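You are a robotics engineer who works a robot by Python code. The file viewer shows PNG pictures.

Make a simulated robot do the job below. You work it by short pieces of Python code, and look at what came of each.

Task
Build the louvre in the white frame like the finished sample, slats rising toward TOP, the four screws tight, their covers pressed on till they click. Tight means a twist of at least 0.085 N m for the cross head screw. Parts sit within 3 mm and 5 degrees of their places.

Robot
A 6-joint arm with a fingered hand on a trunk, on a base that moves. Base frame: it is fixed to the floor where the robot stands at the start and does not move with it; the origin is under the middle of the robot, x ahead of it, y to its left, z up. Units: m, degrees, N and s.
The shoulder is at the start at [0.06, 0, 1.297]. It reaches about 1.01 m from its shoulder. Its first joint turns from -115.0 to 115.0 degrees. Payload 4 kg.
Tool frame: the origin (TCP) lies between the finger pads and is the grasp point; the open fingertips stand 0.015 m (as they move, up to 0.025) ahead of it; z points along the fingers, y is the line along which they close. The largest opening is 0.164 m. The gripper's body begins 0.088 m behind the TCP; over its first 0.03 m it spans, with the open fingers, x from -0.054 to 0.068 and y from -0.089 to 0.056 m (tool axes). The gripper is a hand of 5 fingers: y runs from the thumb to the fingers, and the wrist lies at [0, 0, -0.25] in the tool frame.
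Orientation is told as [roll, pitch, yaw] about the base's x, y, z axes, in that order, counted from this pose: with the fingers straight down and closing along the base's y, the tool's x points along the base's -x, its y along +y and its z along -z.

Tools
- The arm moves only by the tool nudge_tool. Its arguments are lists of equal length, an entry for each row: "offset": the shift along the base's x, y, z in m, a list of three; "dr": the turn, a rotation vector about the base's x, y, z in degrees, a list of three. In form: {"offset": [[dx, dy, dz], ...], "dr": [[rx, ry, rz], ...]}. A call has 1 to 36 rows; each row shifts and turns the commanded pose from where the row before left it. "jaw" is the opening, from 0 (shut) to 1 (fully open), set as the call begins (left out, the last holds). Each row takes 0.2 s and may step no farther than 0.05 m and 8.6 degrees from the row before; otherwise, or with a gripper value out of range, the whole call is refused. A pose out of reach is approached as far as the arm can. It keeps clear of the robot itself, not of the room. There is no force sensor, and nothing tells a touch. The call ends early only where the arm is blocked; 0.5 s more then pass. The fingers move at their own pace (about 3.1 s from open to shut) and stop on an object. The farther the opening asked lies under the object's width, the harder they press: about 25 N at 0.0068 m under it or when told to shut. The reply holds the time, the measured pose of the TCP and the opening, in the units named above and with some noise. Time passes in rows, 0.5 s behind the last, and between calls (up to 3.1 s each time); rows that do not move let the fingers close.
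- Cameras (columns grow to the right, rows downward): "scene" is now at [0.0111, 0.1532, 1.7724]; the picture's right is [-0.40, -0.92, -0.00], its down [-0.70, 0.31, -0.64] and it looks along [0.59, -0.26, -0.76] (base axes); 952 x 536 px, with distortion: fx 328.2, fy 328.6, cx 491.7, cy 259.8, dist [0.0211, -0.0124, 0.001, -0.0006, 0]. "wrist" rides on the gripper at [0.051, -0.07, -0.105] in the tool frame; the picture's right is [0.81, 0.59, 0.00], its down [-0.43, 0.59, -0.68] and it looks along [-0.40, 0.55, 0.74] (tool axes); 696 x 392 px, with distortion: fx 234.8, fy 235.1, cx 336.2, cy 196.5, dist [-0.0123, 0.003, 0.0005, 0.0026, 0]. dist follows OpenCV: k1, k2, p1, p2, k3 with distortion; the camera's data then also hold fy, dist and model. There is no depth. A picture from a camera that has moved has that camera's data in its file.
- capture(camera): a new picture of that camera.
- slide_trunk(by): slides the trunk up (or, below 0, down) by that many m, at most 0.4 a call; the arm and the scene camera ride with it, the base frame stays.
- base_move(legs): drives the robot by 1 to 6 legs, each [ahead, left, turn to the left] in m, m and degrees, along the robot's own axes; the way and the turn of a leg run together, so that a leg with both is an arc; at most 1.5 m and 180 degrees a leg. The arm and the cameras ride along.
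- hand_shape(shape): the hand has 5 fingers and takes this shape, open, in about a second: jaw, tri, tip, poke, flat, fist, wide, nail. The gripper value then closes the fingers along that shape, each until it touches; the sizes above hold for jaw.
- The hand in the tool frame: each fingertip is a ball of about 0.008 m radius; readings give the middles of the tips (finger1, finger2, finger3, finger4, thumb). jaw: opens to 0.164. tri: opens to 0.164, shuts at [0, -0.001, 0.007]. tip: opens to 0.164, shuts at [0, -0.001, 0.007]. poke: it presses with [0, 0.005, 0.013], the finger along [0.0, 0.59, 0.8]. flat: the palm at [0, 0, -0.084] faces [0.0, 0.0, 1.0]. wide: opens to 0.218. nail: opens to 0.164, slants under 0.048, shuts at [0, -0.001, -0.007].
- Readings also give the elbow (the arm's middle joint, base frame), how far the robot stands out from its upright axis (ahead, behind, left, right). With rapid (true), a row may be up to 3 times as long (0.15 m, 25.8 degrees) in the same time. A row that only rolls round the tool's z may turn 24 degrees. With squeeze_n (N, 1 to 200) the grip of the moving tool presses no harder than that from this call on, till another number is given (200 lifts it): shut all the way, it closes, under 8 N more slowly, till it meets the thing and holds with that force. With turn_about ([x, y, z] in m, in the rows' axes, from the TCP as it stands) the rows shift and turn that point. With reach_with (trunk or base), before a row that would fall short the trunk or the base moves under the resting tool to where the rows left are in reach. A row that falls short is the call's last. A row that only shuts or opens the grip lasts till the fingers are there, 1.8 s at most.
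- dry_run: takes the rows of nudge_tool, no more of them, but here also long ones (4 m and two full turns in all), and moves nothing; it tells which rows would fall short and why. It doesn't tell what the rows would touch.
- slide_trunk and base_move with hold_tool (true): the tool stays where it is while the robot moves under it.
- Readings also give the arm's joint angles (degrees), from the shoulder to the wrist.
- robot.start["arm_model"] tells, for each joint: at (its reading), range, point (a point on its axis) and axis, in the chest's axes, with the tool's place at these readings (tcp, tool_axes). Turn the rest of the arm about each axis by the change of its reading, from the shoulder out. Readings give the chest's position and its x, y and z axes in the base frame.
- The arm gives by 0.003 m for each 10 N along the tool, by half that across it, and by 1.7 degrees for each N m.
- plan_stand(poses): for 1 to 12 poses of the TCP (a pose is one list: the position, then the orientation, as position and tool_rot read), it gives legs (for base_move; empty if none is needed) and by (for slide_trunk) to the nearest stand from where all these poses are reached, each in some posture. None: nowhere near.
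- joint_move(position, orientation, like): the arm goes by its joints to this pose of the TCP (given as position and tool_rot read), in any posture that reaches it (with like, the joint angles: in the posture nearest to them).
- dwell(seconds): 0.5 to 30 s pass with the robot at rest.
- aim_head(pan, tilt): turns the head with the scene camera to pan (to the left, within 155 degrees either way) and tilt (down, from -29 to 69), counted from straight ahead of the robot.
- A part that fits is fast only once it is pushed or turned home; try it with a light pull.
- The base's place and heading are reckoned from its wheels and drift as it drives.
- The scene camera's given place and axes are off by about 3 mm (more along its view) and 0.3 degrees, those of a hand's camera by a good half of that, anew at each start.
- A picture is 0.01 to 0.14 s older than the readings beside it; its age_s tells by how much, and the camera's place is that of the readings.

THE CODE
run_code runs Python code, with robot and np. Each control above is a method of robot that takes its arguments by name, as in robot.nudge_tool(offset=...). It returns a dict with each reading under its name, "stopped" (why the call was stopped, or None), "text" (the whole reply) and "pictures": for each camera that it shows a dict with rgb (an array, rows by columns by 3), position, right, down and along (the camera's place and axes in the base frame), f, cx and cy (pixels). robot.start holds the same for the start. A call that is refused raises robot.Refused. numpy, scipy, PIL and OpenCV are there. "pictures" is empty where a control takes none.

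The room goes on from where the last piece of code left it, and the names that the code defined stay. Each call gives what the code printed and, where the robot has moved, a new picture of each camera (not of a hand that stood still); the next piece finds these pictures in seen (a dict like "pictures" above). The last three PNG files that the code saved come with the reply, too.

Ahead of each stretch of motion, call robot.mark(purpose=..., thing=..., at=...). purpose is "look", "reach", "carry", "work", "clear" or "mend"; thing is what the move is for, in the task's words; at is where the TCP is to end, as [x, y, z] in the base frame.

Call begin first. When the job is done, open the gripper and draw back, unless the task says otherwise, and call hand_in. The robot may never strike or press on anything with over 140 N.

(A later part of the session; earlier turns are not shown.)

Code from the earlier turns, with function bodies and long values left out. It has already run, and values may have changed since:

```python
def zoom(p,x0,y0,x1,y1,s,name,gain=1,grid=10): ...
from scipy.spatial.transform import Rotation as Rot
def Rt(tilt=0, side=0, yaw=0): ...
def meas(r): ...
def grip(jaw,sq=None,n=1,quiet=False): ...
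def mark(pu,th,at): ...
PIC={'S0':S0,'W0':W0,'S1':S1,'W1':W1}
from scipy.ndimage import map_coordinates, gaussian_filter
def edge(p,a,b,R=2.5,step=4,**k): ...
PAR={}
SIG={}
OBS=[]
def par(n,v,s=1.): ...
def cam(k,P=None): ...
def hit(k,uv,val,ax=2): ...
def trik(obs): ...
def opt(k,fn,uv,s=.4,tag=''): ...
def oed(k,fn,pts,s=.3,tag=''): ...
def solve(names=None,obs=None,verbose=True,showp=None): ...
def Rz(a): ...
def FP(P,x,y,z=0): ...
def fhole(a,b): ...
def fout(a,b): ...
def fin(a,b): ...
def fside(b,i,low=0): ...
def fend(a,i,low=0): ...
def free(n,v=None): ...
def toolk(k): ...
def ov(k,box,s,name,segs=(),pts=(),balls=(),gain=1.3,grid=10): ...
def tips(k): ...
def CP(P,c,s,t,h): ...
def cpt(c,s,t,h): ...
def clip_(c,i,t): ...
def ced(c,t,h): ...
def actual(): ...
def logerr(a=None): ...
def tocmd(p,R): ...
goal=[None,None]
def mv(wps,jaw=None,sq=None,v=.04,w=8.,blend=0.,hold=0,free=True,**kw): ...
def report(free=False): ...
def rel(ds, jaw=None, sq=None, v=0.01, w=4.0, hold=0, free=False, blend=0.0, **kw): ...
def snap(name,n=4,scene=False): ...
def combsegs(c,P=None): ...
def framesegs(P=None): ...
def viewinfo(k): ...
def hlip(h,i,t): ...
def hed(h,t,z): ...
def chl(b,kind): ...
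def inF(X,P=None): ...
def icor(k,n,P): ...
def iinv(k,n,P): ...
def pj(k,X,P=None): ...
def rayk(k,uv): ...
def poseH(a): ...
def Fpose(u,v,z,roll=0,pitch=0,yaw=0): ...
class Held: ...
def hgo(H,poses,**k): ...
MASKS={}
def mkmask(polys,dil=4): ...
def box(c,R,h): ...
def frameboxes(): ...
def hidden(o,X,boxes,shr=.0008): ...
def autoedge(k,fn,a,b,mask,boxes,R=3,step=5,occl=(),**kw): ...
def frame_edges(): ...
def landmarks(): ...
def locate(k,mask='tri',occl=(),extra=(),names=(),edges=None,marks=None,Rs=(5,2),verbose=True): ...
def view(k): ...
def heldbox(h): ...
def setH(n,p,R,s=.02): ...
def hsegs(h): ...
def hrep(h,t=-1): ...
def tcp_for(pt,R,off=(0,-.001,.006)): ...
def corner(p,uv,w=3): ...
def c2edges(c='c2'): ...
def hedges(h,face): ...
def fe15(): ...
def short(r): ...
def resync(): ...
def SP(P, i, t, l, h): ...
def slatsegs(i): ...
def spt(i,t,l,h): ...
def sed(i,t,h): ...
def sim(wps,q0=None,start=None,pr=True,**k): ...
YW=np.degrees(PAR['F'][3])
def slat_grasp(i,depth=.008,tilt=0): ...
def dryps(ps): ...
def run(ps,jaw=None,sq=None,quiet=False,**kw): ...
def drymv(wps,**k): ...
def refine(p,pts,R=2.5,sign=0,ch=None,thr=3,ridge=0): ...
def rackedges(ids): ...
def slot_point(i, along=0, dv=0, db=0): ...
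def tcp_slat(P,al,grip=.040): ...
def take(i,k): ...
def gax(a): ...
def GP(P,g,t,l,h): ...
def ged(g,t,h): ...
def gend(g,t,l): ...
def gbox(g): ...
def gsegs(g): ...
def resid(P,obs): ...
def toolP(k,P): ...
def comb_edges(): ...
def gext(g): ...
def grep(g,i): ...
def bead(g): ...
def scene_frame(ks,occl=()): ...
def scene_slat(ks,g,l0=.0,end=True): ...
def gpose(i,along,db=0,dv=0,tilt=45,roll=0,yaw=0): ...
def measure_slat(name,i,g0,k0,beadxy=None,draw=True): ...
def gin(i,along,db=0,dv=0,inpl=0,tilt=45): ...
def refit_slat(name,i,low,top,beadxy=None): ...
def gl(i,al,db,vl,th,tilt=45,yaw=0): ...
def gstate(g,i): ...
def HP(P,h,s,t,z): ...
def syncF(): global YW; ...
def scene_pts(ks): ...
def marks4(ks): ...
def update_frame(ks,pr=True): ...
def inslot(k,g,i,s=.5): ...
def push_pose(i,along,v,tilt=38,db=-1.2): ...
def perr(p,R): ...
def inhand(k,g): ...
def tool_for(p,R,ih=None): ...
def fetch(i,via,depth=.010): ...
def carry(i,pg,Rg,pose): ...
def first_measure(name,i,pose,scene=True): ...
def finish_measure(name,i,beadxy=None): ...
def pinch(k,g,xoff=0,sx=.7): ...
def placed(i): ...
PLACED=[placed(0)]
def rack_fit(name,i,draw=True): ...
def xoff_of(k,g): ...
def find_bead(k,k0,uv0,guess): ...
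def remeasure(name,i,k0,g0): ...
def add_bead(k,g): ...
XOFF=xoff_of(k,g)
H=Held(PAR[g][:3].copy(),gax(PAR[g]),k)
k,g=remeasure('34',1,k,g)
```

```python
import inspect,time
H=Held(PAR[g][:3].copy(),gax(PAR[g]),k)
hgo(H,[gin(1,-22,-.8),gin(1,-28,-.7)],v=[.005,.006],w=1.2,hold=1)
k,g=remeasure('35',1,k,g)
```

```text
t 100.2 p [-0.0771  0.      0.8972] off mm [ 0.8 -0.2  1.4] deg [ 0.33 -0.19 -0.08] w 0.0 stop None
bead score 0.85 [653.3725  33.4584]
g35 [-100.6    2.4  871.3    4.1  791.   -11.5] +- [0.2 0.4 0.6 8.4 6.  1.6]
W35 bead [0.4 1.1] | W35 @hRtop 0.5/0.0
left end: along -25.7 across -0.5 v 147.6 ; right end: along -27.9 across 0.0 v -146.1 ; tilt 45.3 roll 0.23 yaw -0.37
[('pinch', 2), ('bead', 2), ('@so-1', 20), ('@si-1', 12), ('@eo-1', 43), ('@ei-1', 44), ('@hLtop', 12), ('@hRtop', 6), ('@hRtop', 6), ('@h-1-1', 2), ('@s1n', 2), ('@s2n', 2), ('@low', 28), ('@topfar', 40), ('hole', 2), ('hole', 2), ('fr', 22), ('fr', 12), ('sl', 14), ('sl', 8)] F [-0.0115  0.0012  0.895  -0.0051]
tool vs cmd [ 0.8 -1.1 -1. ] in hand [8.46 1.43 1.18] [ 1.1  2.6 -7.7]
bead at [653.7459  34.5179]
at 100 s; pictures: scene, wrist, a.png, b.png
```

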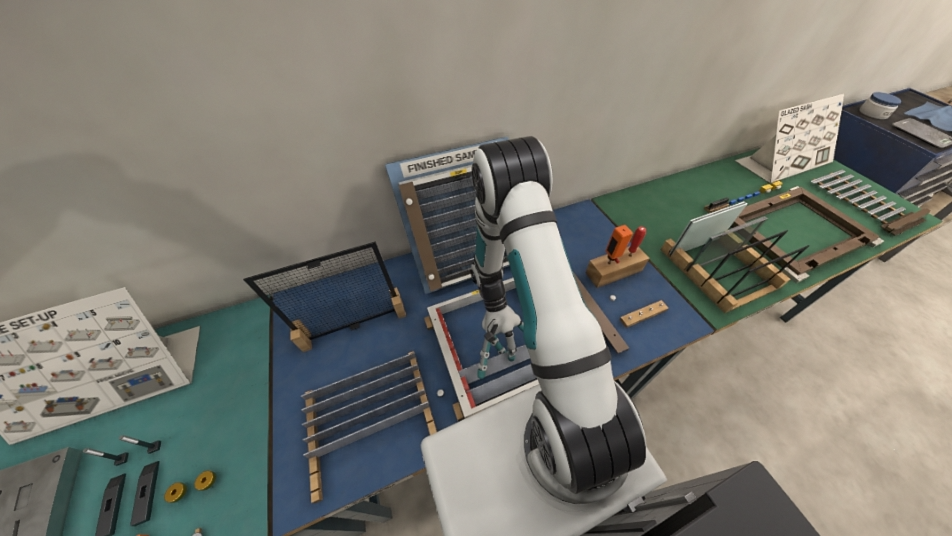

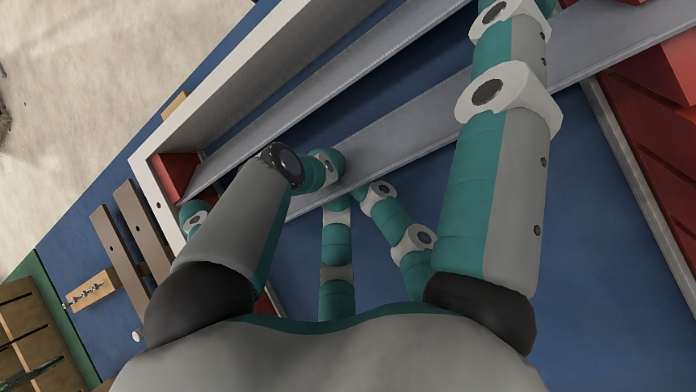

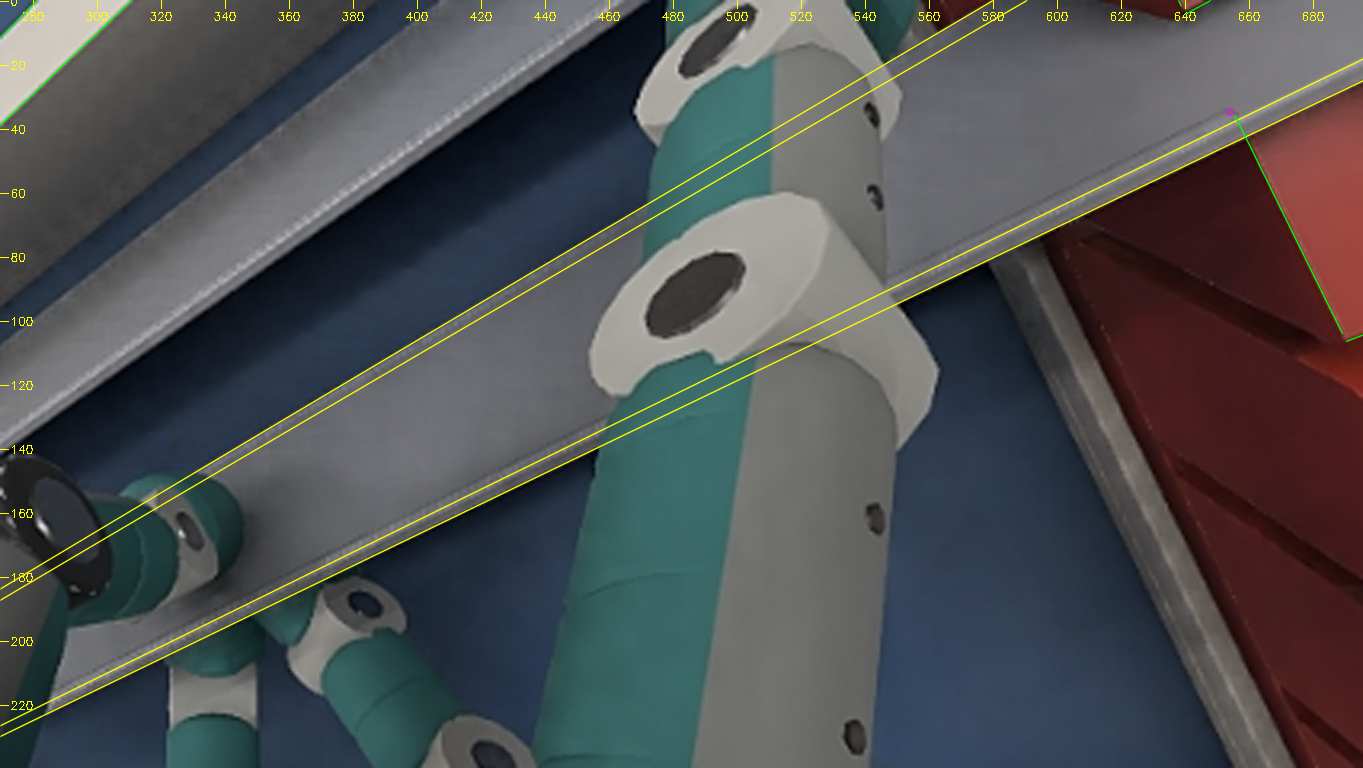

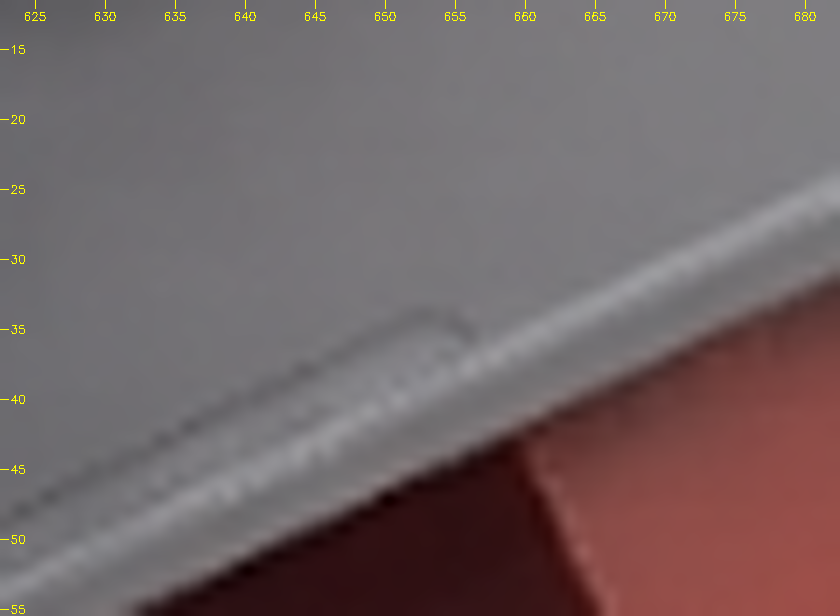

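```python
mark('clear','slat 2',goal[0])
grip(.115)
snap('36',scene=True);view('W36')
locate('W36','triw',occl=lambda:PLACED+[placed(1)],edges=comb_edges,Rs=(6,3,2),verbose=False)
def psegs(i,al=-42.5):
    p,R=gpose(i,al,-.5);par('tmp',np.r_[p,0,np.radians(45),np.radians(YW)],np.ones(6));return gsegs('tmp')
ov('W36',(130,0,696,260),2.4,'a.png',segs=psegs(0)+psegs(1),gain=1.1,grid=20)
print(PAR['sd'])
```

```text
t 101.8 p [-0.0793  0.0018  0.8967] err mm [-1.   0.  -0.3] deg [ 0.14 -0.03  0.06] w 0.0189
[0.1469 0.0014 0.0418 0.896 ]
at 102 s; pictures: scene, wrist, a.png
```

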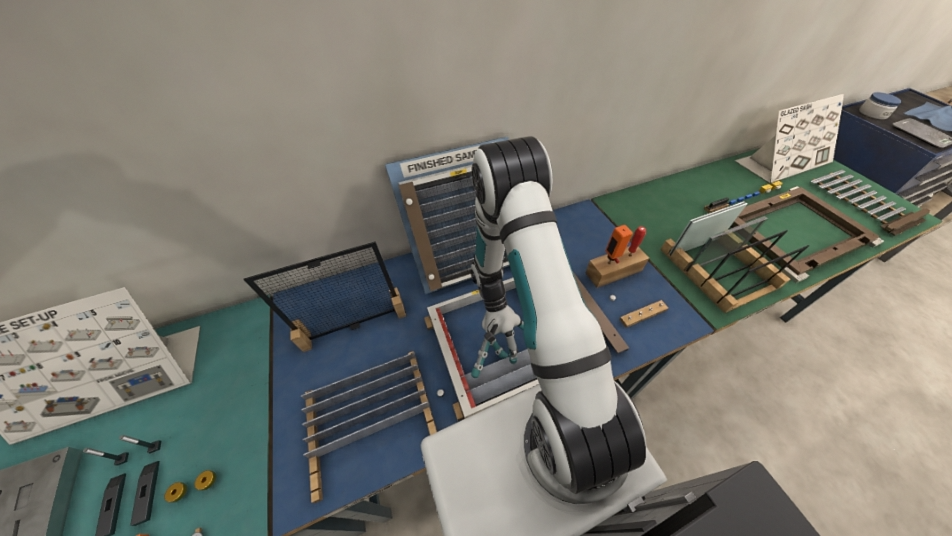

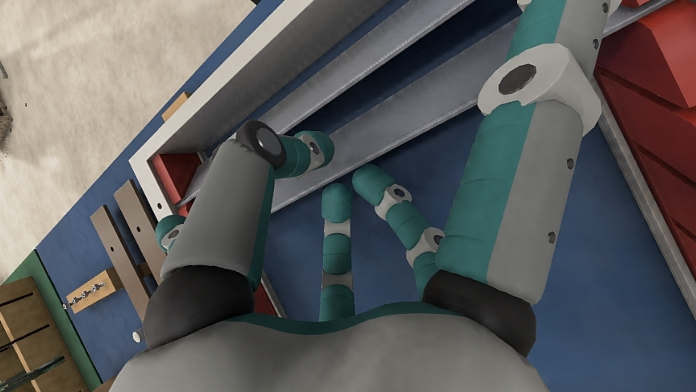

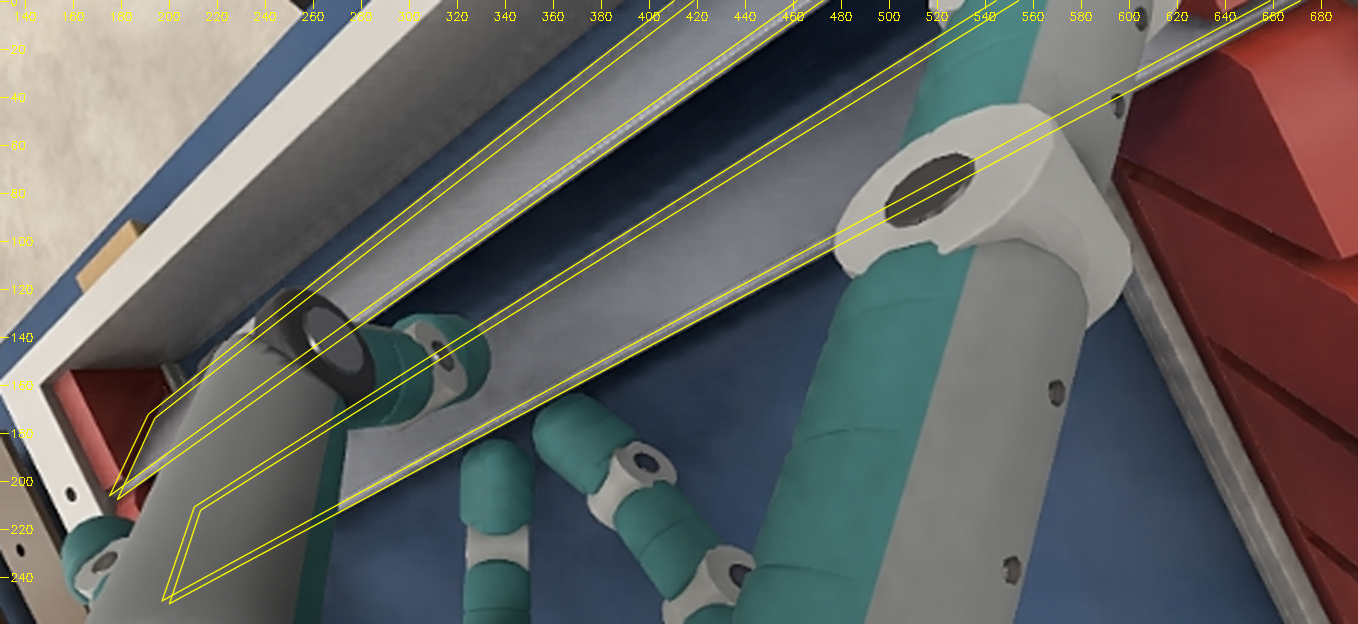

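```python
PLACED.append(placed(1))
pg,Rg=fetch(2,[(goal[0]+[.012,.004,.03],goal[1]),((-.08,.18,.965),Rt(22,0,YW))])
snap('37',scene=True)
```

```text
t 105.6 p [-0.1107  0.3925  0.892 ] off mm [-0.9 -0.2 -0.2] deg [-0.13 -0.17 -0.36] w 0.0191 stop None
[[0.104, -0.0346, -0.0028], [0.0054, 0.0068, 0.0069], [-0.0061, 0.0063, 0.0071], [-0.1049, -0.0335, -0.0041], [0.0002, -0.0068, 0.0056]]
at 107 s; pictures: scene, wrist
```

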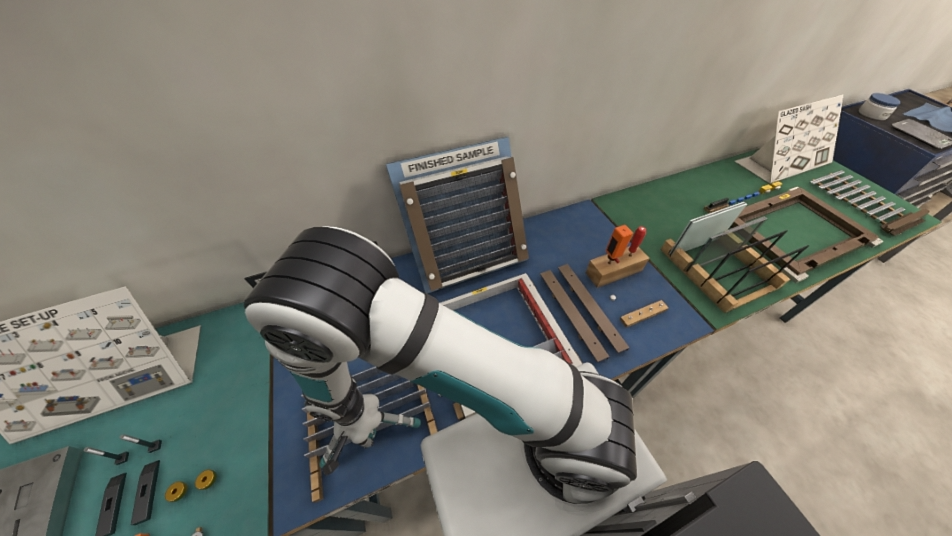

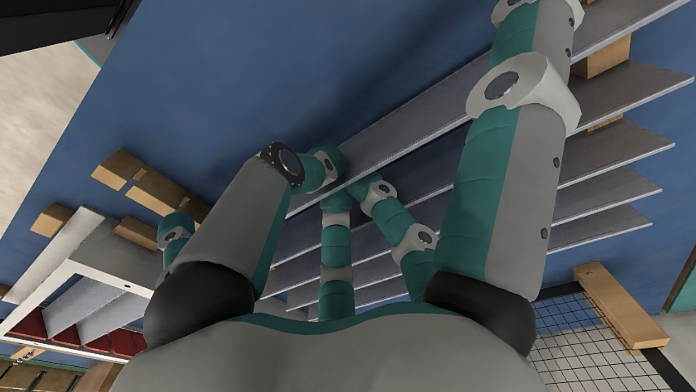

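```python
i=2;pose=gpose(i,13);carry(i,pg,Rg,pose);XOFF=0
k,g=first_measure('38',i,pose)
```

```text
t 111.0 p [-0.0081  0.0022  0.9253] off mm [-2.3  0.3 -1.2] deg [-0.06 -0.07 -0.14] w 0.0008 stop None
g38 [-29.6   0.5 895.9 -13.4 683.7  21.8] +- [ 0.2  0.8  0.7 11.3  5.4  1.6]
W38 @hLtop -0.5/0.2
left end: along 7.1 across -2.0 v 146.1 ; right end: along 15.3 across -4.7 v -147.5 ; tilt 39.2 roll -0.77 yaw 1.51
[('pinch', 2), ('@so-1', 22), ('@si-1', 22), ('@eo-1', 21), ('@ei-1', 22), ('@si1', 14), ('@eo1', 26), ('@ei1', 29), ('@hLlip', 8), ('@hLtop', 12), ('@hLtop', 12), ('@hLlip', 8), ('@hLtop', 11), ('@hRtop', 5), ('@hRtop', 5), ('@hRtop', 5), ('@hRtop', 5), ('@hRtop', 4), ('@h-1-1', 2), ('@s1n', 2), ('@s2n', 2), ('@low', 25), ('@topfar', 42), ('hole', 2), ('hole', 2), ('fr', 22), ('fr', 12), ('sl', 14), ('sl', 9)] F [-0.0115  0.0011  0.8951 -0.0046]
tool vs cmd [-0.7 -0.6 -1.3] in hand [ 3.15  1.81 -1.28] [-0.   0.9 -5.3]
bead at [648.1635  15.0739]
at 111 s; pictures: scene, wrist, a.png, b.png
```

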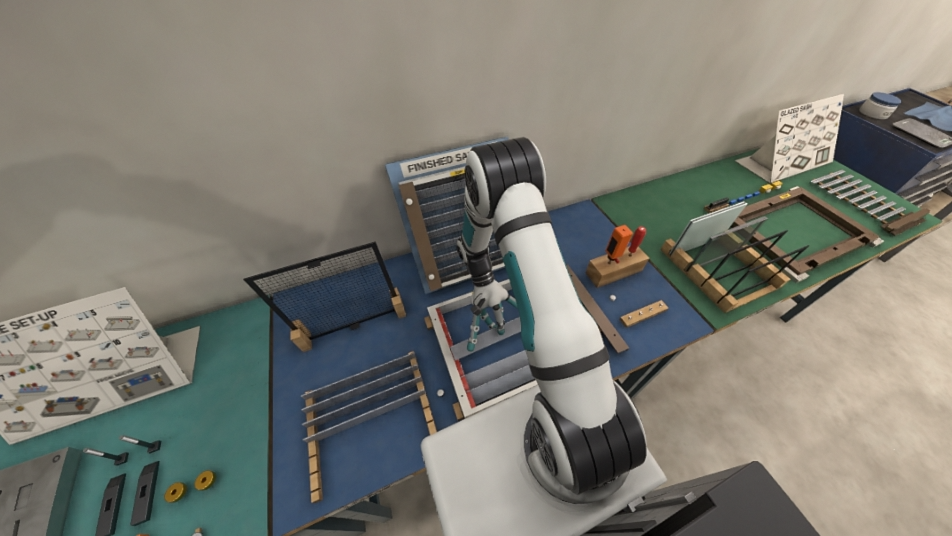

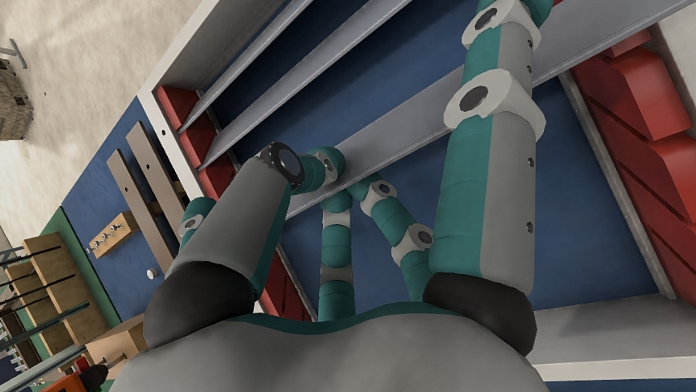

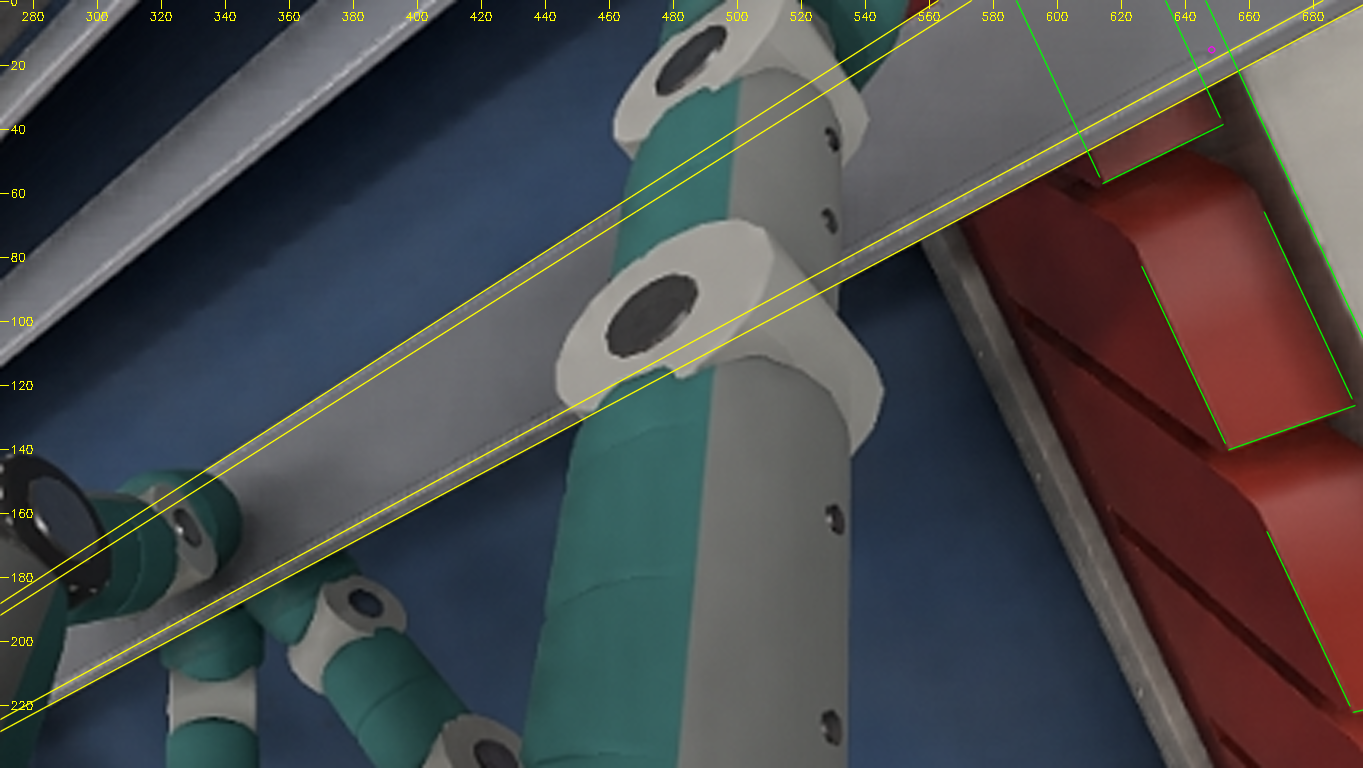

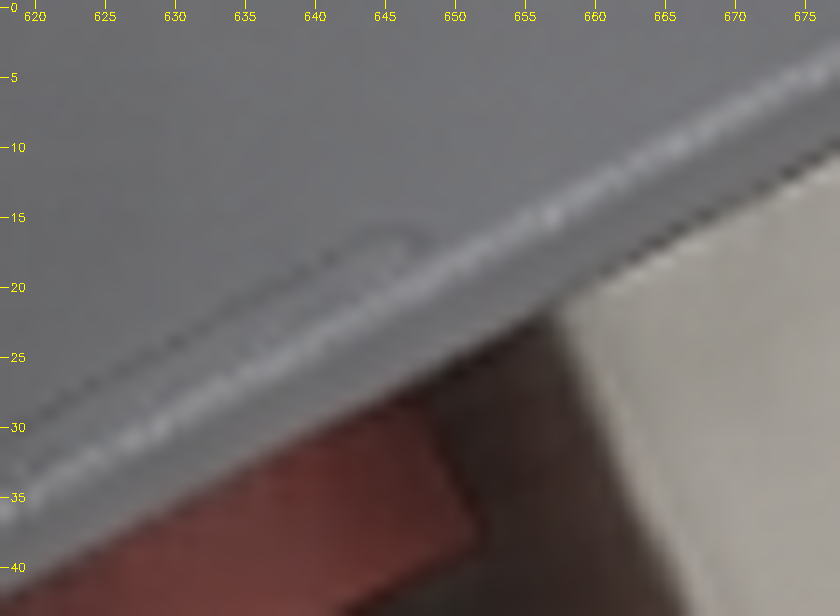

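```python
add_bead(k,g);finish_measure('38',i);XOFF=xoff_of(k,g);print(XOFF)
zoom(PIC['S38'],430,290,560,400,9,'c.png',gain=1.2)
```

```text
bead score 0.84 [645.831   15.4714]
g38 [-29.6   0.2 895.9 -15.9 684.2  22. ] +- [0.2 0.4 0.7 9.6 5.  1.6]
W38 bead [0.3 0.7] | W38 @hLtop -0.5/0.2
left end: along 6.8 across -2.2 v 145.7 ; right end: along 15.6 across -4.4 v -147.8 ; tilt 39.2 roll -0.91 yaw 1.53
[('pinch', 2), ('bead', 2), ('@so-1', 22), ('@si-1', 22), ('@eo-1', 21), ('@ei-1', 22), ('@si1', 14), ('@eo1', 26), ('@ei1', 29), ('@hLlip', 8), ('@hLtop', 12), ('@hLtop', 12), ('@hLlip', 8), ('@hLtop', 11), ('@hRtop', 5), ('@hRtop', 5), ('@hRtop', 5), ('@hRtop', 5), ('@hRtop', 4), ('@h-1-1', 2), ('@s1n', 2), ('@s2n', 2), ('@low', 25), ('@topfar', 41), ('hole', 2), ('hole', 2), ('fr', 22), ('fr', 12), ('sl', 14), ('sl', 9)] F [-0.0115  0.0011  0.8951 -0.0046]
tool vs cmd [-0.7 -0.6 -1.3] in hand [ 3.18  1.69 -1.21] [-0.3  0.9 -5.4]
bead at [646.1656  16.1171]
0.0003019427089807169
at 111 s; pictures: a.png, b.png, c.png
```

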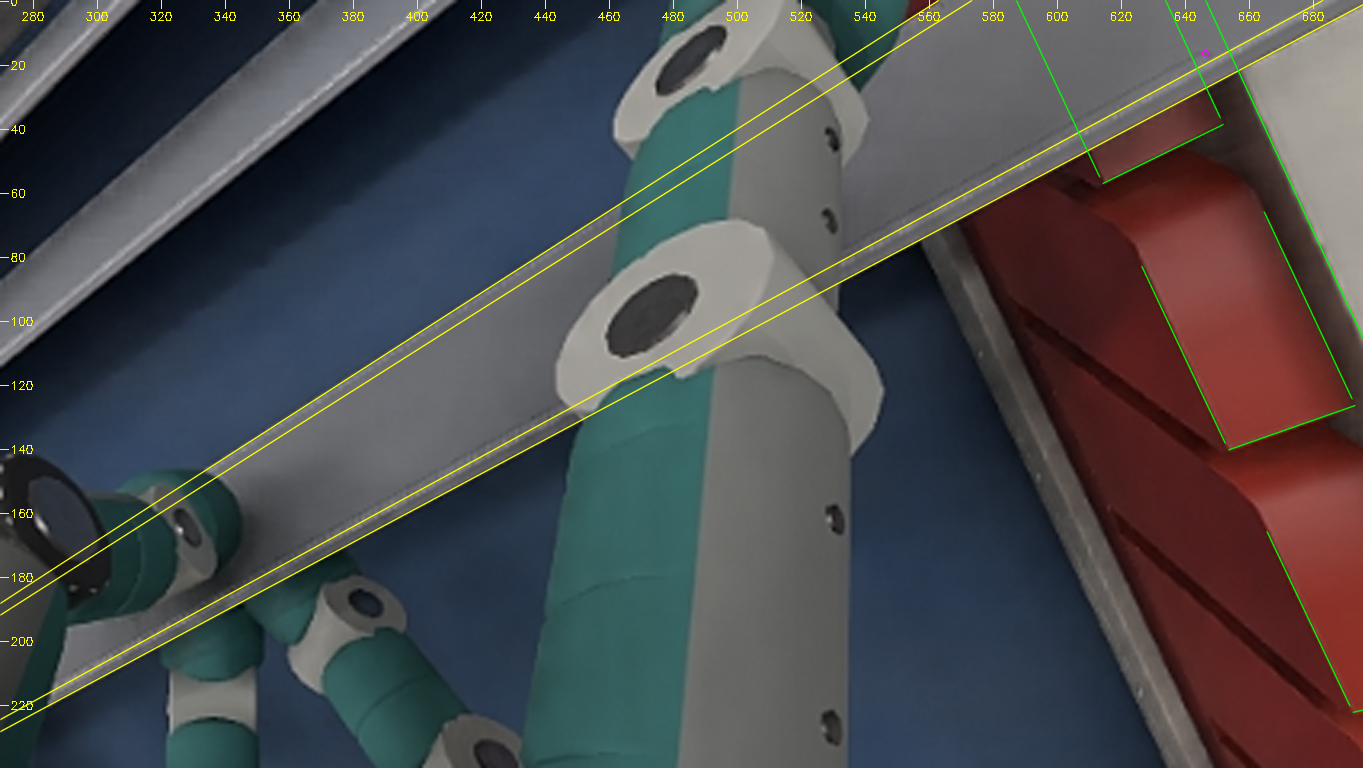

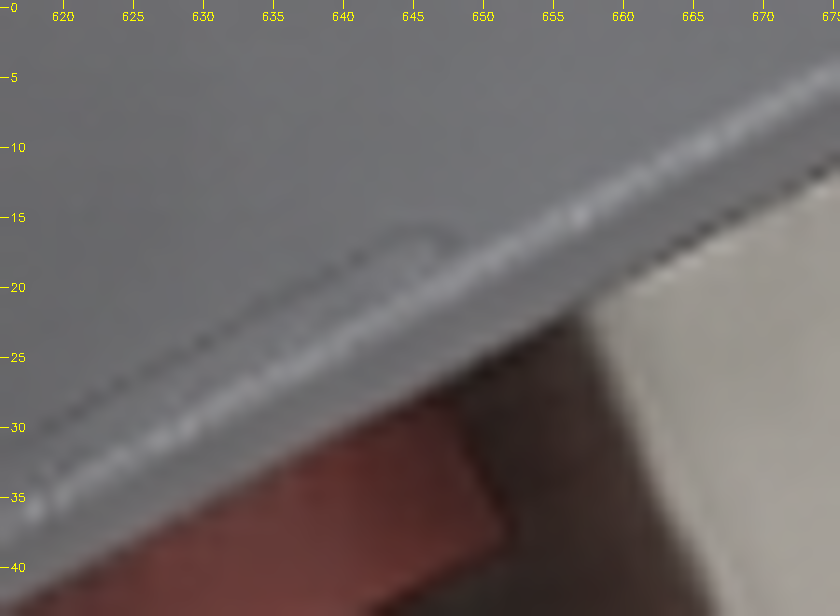

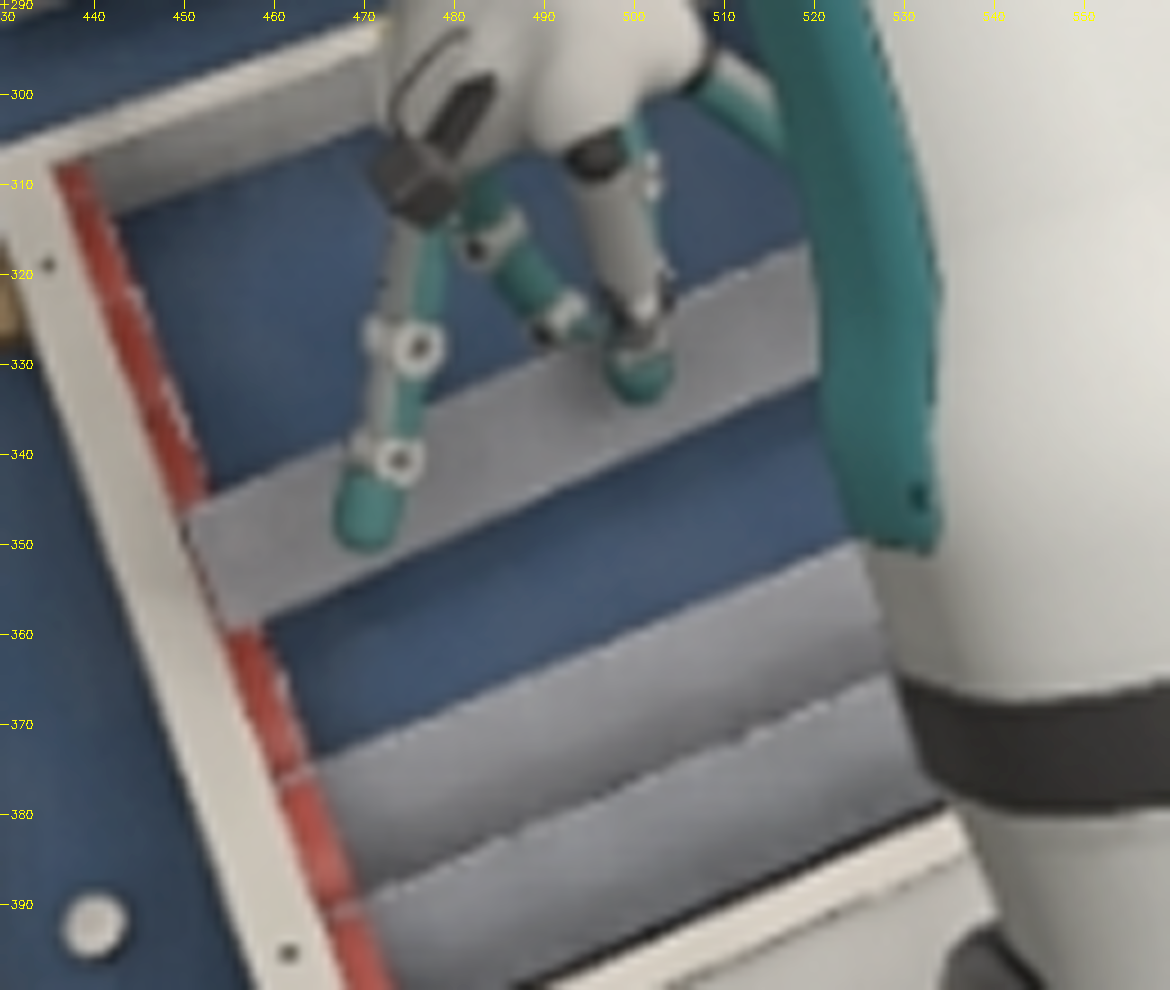

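```python
H=Held(PAR[g][:3].copy(),gax(PAR[g]),k)
hgo(H,[gpose(i,12.5,-1.4),gpose(i,9.5,-1.3)],v=.003,w=2.,hold=2)
k,g=remeasure('39',i,k,g)
```

```text
t 112.7 p [-0.0076  0.0003  0.9239] off mm [-0.7 -0.9  1.6] deg [0.26 0.22 0.02] w 0.0008 stop None
bead score 0.77 [640.9779  18.2573]
g39 [-32.1   0.3 896.9 -14.2 788.4  -2.9] +- [0.2 0.3 0.6 8.5 4.7 2. ]
W39 bead [0.3 0.8]
left end: along 8.5 across -2.3 v 146.0 ; right end: along 11.7 across 0.4 v -147.7 ; tilt 45.2 roll -0.81 yaw 0.08
[('pinch', 2), ('bead', 2), ('@so-1', 19), ('@si-1', 19), ('@eo-1', 20), ('@ei-1', 25), ('@si1', 11), ('@ei1', 15), ('@hLlip', 8), ('@hLtop', 12), ('@hLtop', 9), ('@hLlip', 6), ('@hLtop', 4), ('@hRtop', 4), ('@hRtop', 5), ('@hRtop', 5), ('@hRtop', 5), ('@h-1-1', 2), ('@s1n', 2), ('@s2n', 2), ('@low', 26), ('@topfar', 43), ('hole', 2), ('hole', 2), ('fr', 22), ('fr', 12), ('sl', 14), ('sl', 8)] F [-0.0116  0.001   0.8951 -0.0044]
tool vs cmd [-0.5 -1.3 -0.7] in hand [ 3.16  0.84 -0.55] [-0.1  0.9 -5.4]
bead at [641.2568  19.0788]
at 113 s; pictures: scene, wrist, a.png, b.png
```

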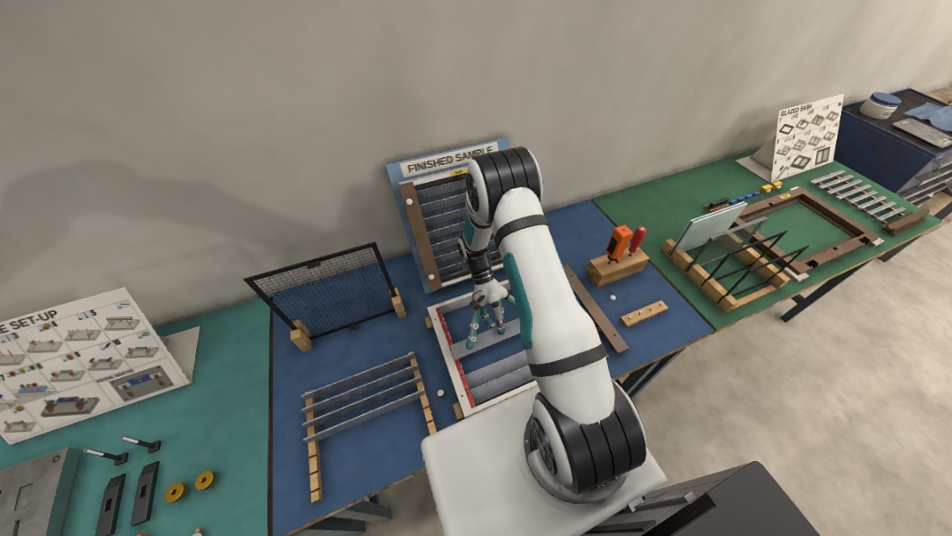

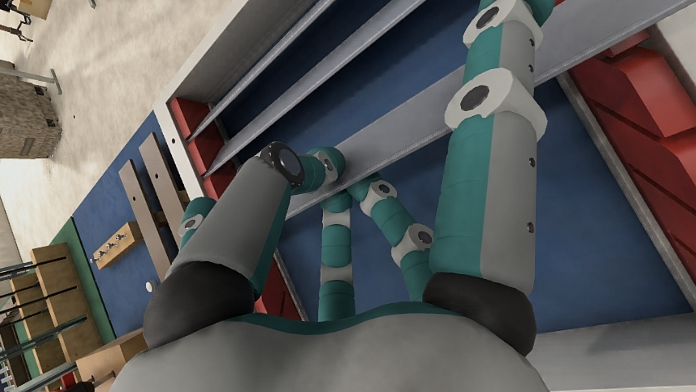

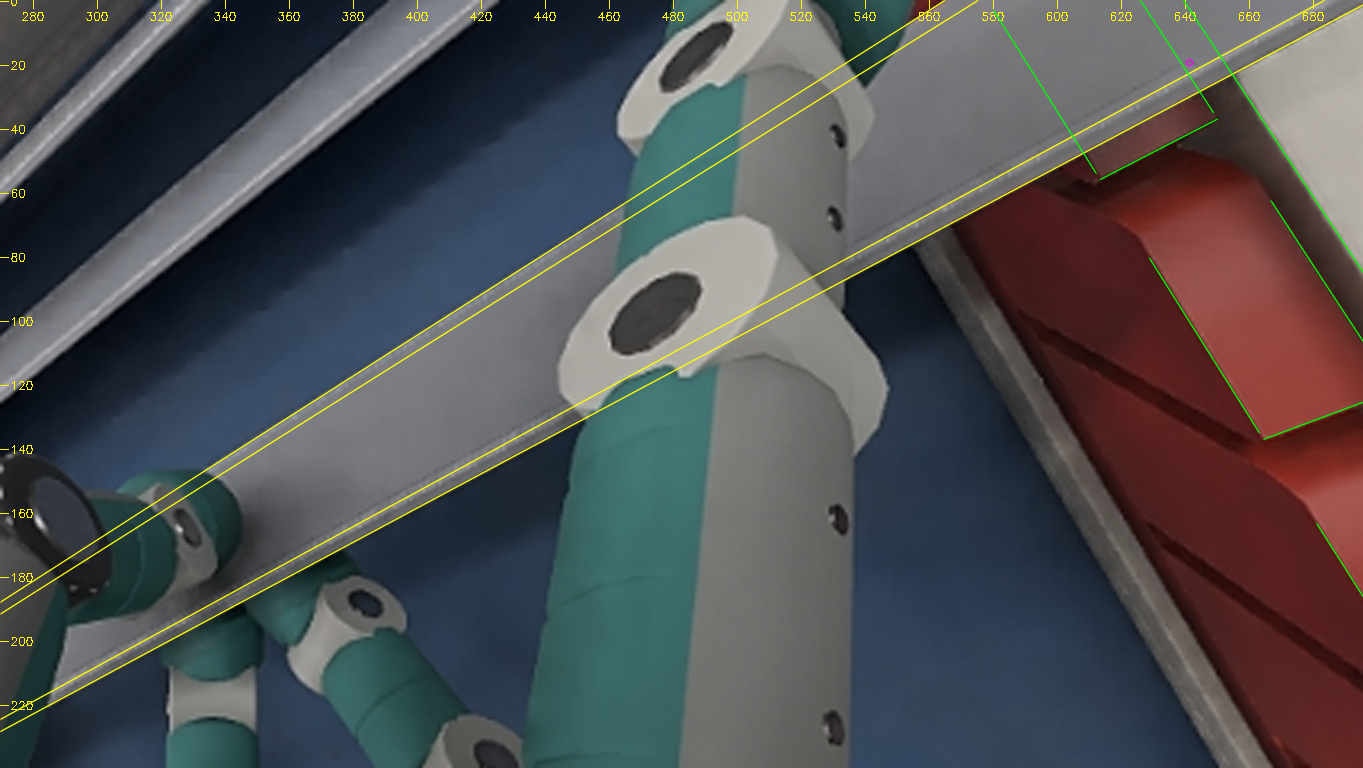

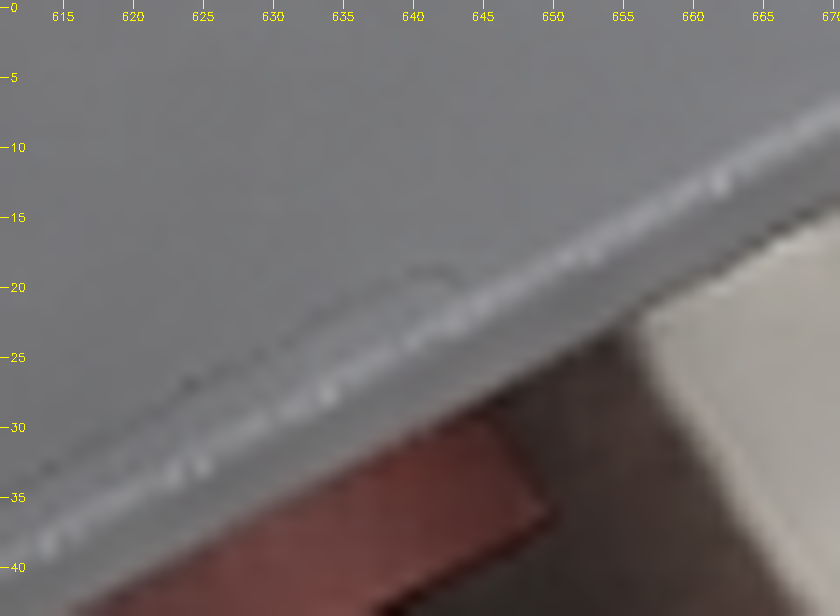

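```python
H=Held(PAR[g][:3].copy(),gax(PAR[g]),k)
mark('work','slat 3',H.tool(*gin(i,-26,-.8))[0])
hgo(H,[gin(i,8.5,-1.4,.2),gin(i,5,-1.5,.2),gin(i,-2,-1.5,.2),gin(i,-9,-1,.1)],v=[.002,.003,.005,.006],w=.6,hold=1)
k,g=remeasure('40',i,k,g)
```

```text
t 114.5 p [-0.0217  0.0018  0.9098] off mm [-1.4  0.7  0.4] deg [-0.44 -0.06  0.06] w 0.0005 stop None
bead score 0.88 [641.5314  16.3831]
g40 [-45.4   1.  883.3  -3.6 797.3   2.5] +- [0.2 0.4 0.7 9.1 5.1 2. ]
W40 bead [0.3 0.8]
left end: along -9.9 across -0.9 v 146.8 ; right end: along -7.8 across -1.5 v -147.0 ; tilt 45.7 roll -0.21 yaw 0.37
[('pinch', 2), ('bead', 2), ('@so-1', 18), ('@si-1', 18), ('@eo-1', 25), ('@ei-1', 27), ('@hLtop', 5), ('@hLtop', 6), ('@hLlip', 9), ('@hLtop', 9), ('@hRtop', 5), ('@hRtop', 5), ('@hRtop', 5), ('@hRtop', 5), ('@h-1-1', 2), ('@s1n', 2), ('@s2n', 2), ('@low', 24), ('@topfar', 42), ('hole', 2), ('hole', 2), ('fr', 22), ('fr', 12), ('sl', 14), ('sl', 8)] F [-0.0116  0.001   0.8951 -0.0041]
tool vs cmd [-0.2 -1.4 -1. ] in hand [ 3.84  0.77 -0.89] [ 0.1  1.1 -5.5]
bead at [641.7823  17.1828]
at 115 s; pictures: scene, wrist, a.png, b.png
```

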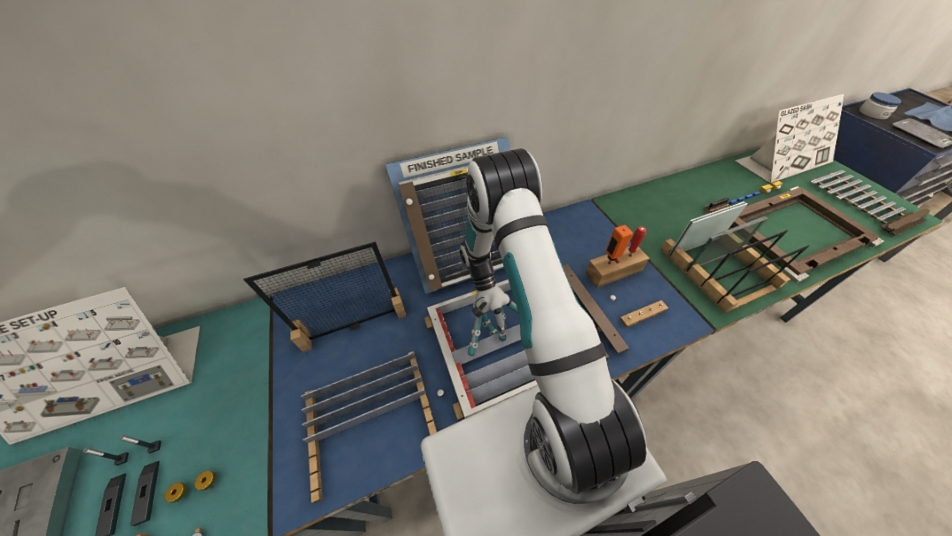

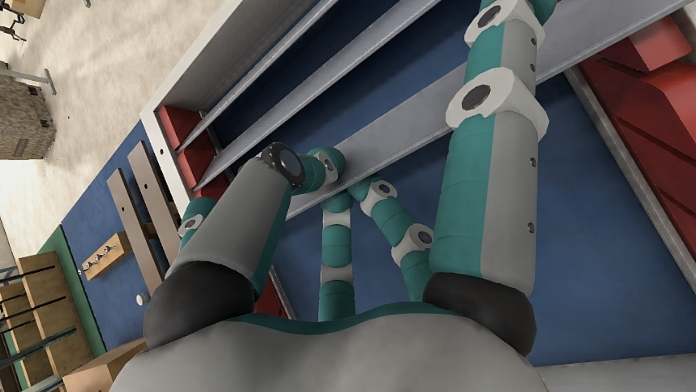

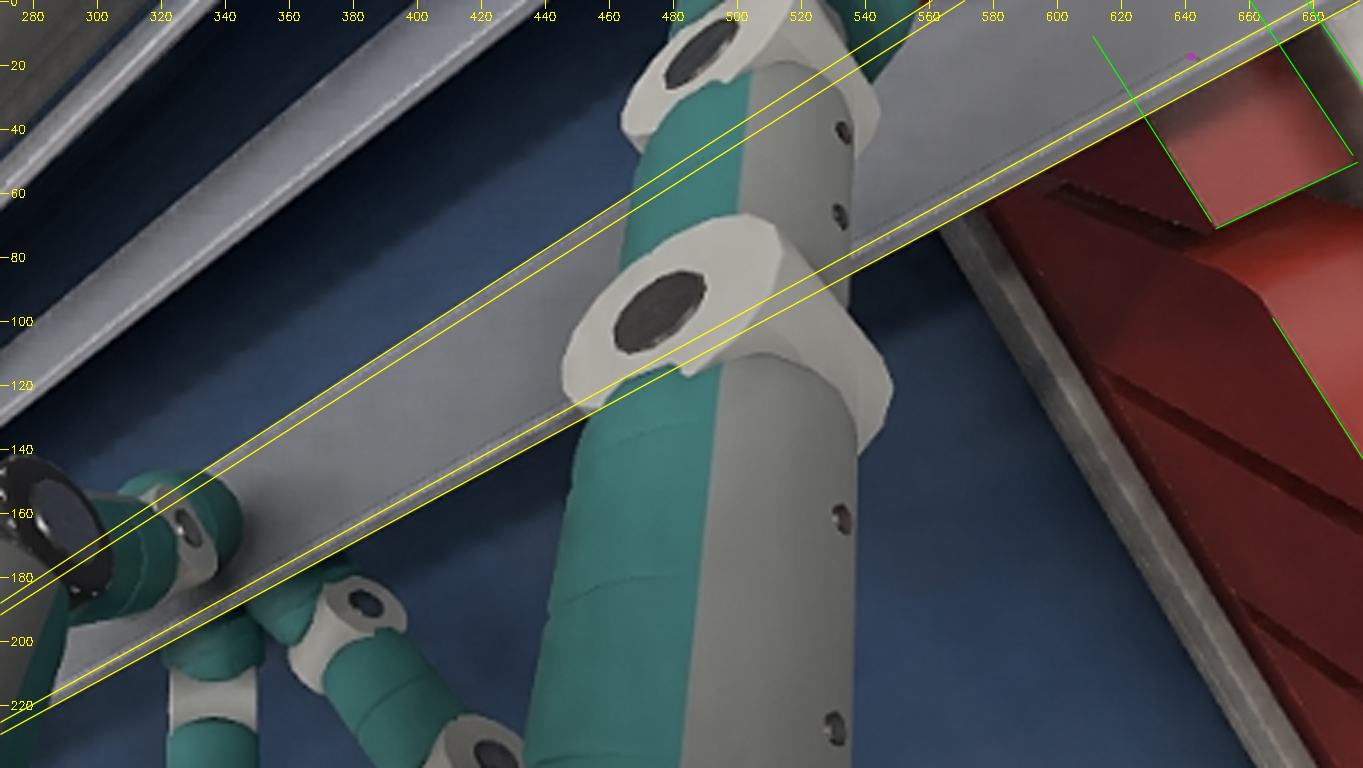

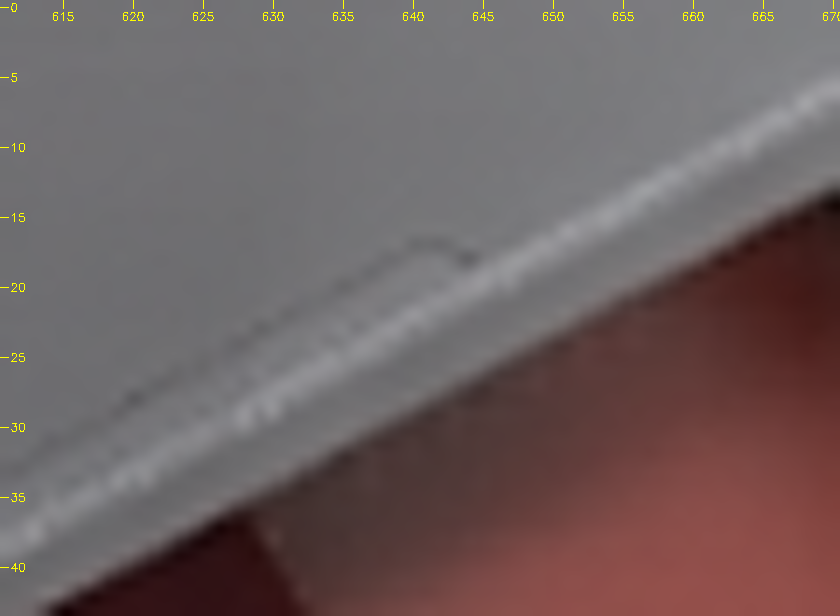

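```python
H=Held(PAR[g][:3].copy(),gax(PAR[g]),k)
hgo(H,[gin(i,-15,-.9),gin(i,-27,-.7)],v=[.005,.007],w=1.,hold=1)
k,g=remeasure('41',i,k,g)
import os;os.remove('a.png');os.remove('b.png')
```

```text
t 116.0 p [-0.033   0.0026  0.8969] off mm [ 0.4  1.7 -0.1] deg [ 0.2  -0.05  0.09] w 0.0006 stop None
bead score 0.78 [641.383   17.2491]
g41 [-57.9   3.3 870.4  -0.8 789.1  -2.6] +- [ 0.3  0.8  0.8 10.6  5.9  2.1]
W41 pinch -0.7/0.2 | W41 bead [0.2 0.9]
left end: along -26.9 across -1.5 v 148.8 ; right end: along -26.3 across -1.8 v -144.9 ; tilt 45.2 roll -0.04 yaw 0.12
[('pinch', 2), ('bead', 2), ('@so-1', 26), ('@si-1', 18), ('@eo-1', 29), ('@ei-1', 30), ('@hRtop', 5), ('@hRtop', 5), ('@hRtop', 5), ('@hRtop', 5), ('@h-1-1', 2), ('@s1n', 2), ('@s2n', 2), ('@low', 24), ('@topfar', 43), ('hole', 2), ('hole', 2), ('fr', 22), ('fr', 12), ('sl', 14), ('sl', 8)] F [-0.012   0.0011  0.8951 -0.0047]
tool vs cmd [ 0.5  0.4 -1.2] in hand [ 4.09  0.65 -0.69] [ 0.4  1.3 -5.2]
bead at [641.5984  18.12  ]
at 116 s; pictures: scene, wrist
```

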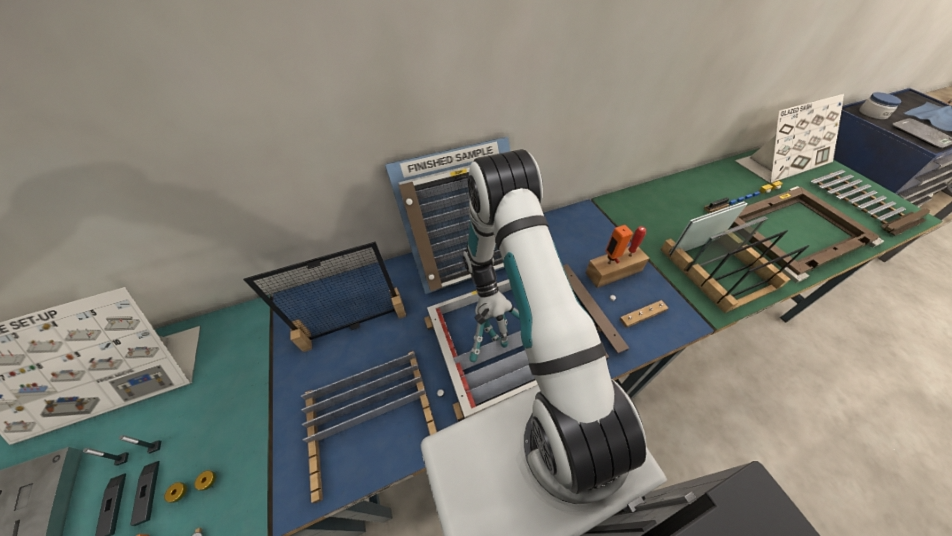

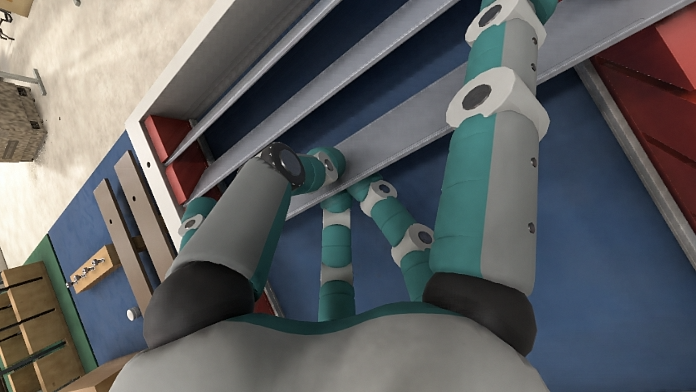

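```python
def release_check(name,i):
    mark('clear','slat %d'%(i+1),goal[0])
    grip(.115)
    snap(name,scene=True);view('W'+name)
    locate('W'+name,'triw',occl=lambda:PLACED+[placed(i)],edges=comb_edges,Rs=(6,3,2),verbose=False)
    ov('W'+name,(130,0,696,260),2.4,'a.png',segs=psegs(i-1)+psegs(i),gain=1.1,grid=20)
release_check('42',2)
```

```text
t 117.7 p [-0.0342  0.004   0.8977] err mm [-1.   1.6 -0.3] deg [0.11 0.19 0.41] w 0.0189
at 118 s; pictures: scene, wrist, a.png
```

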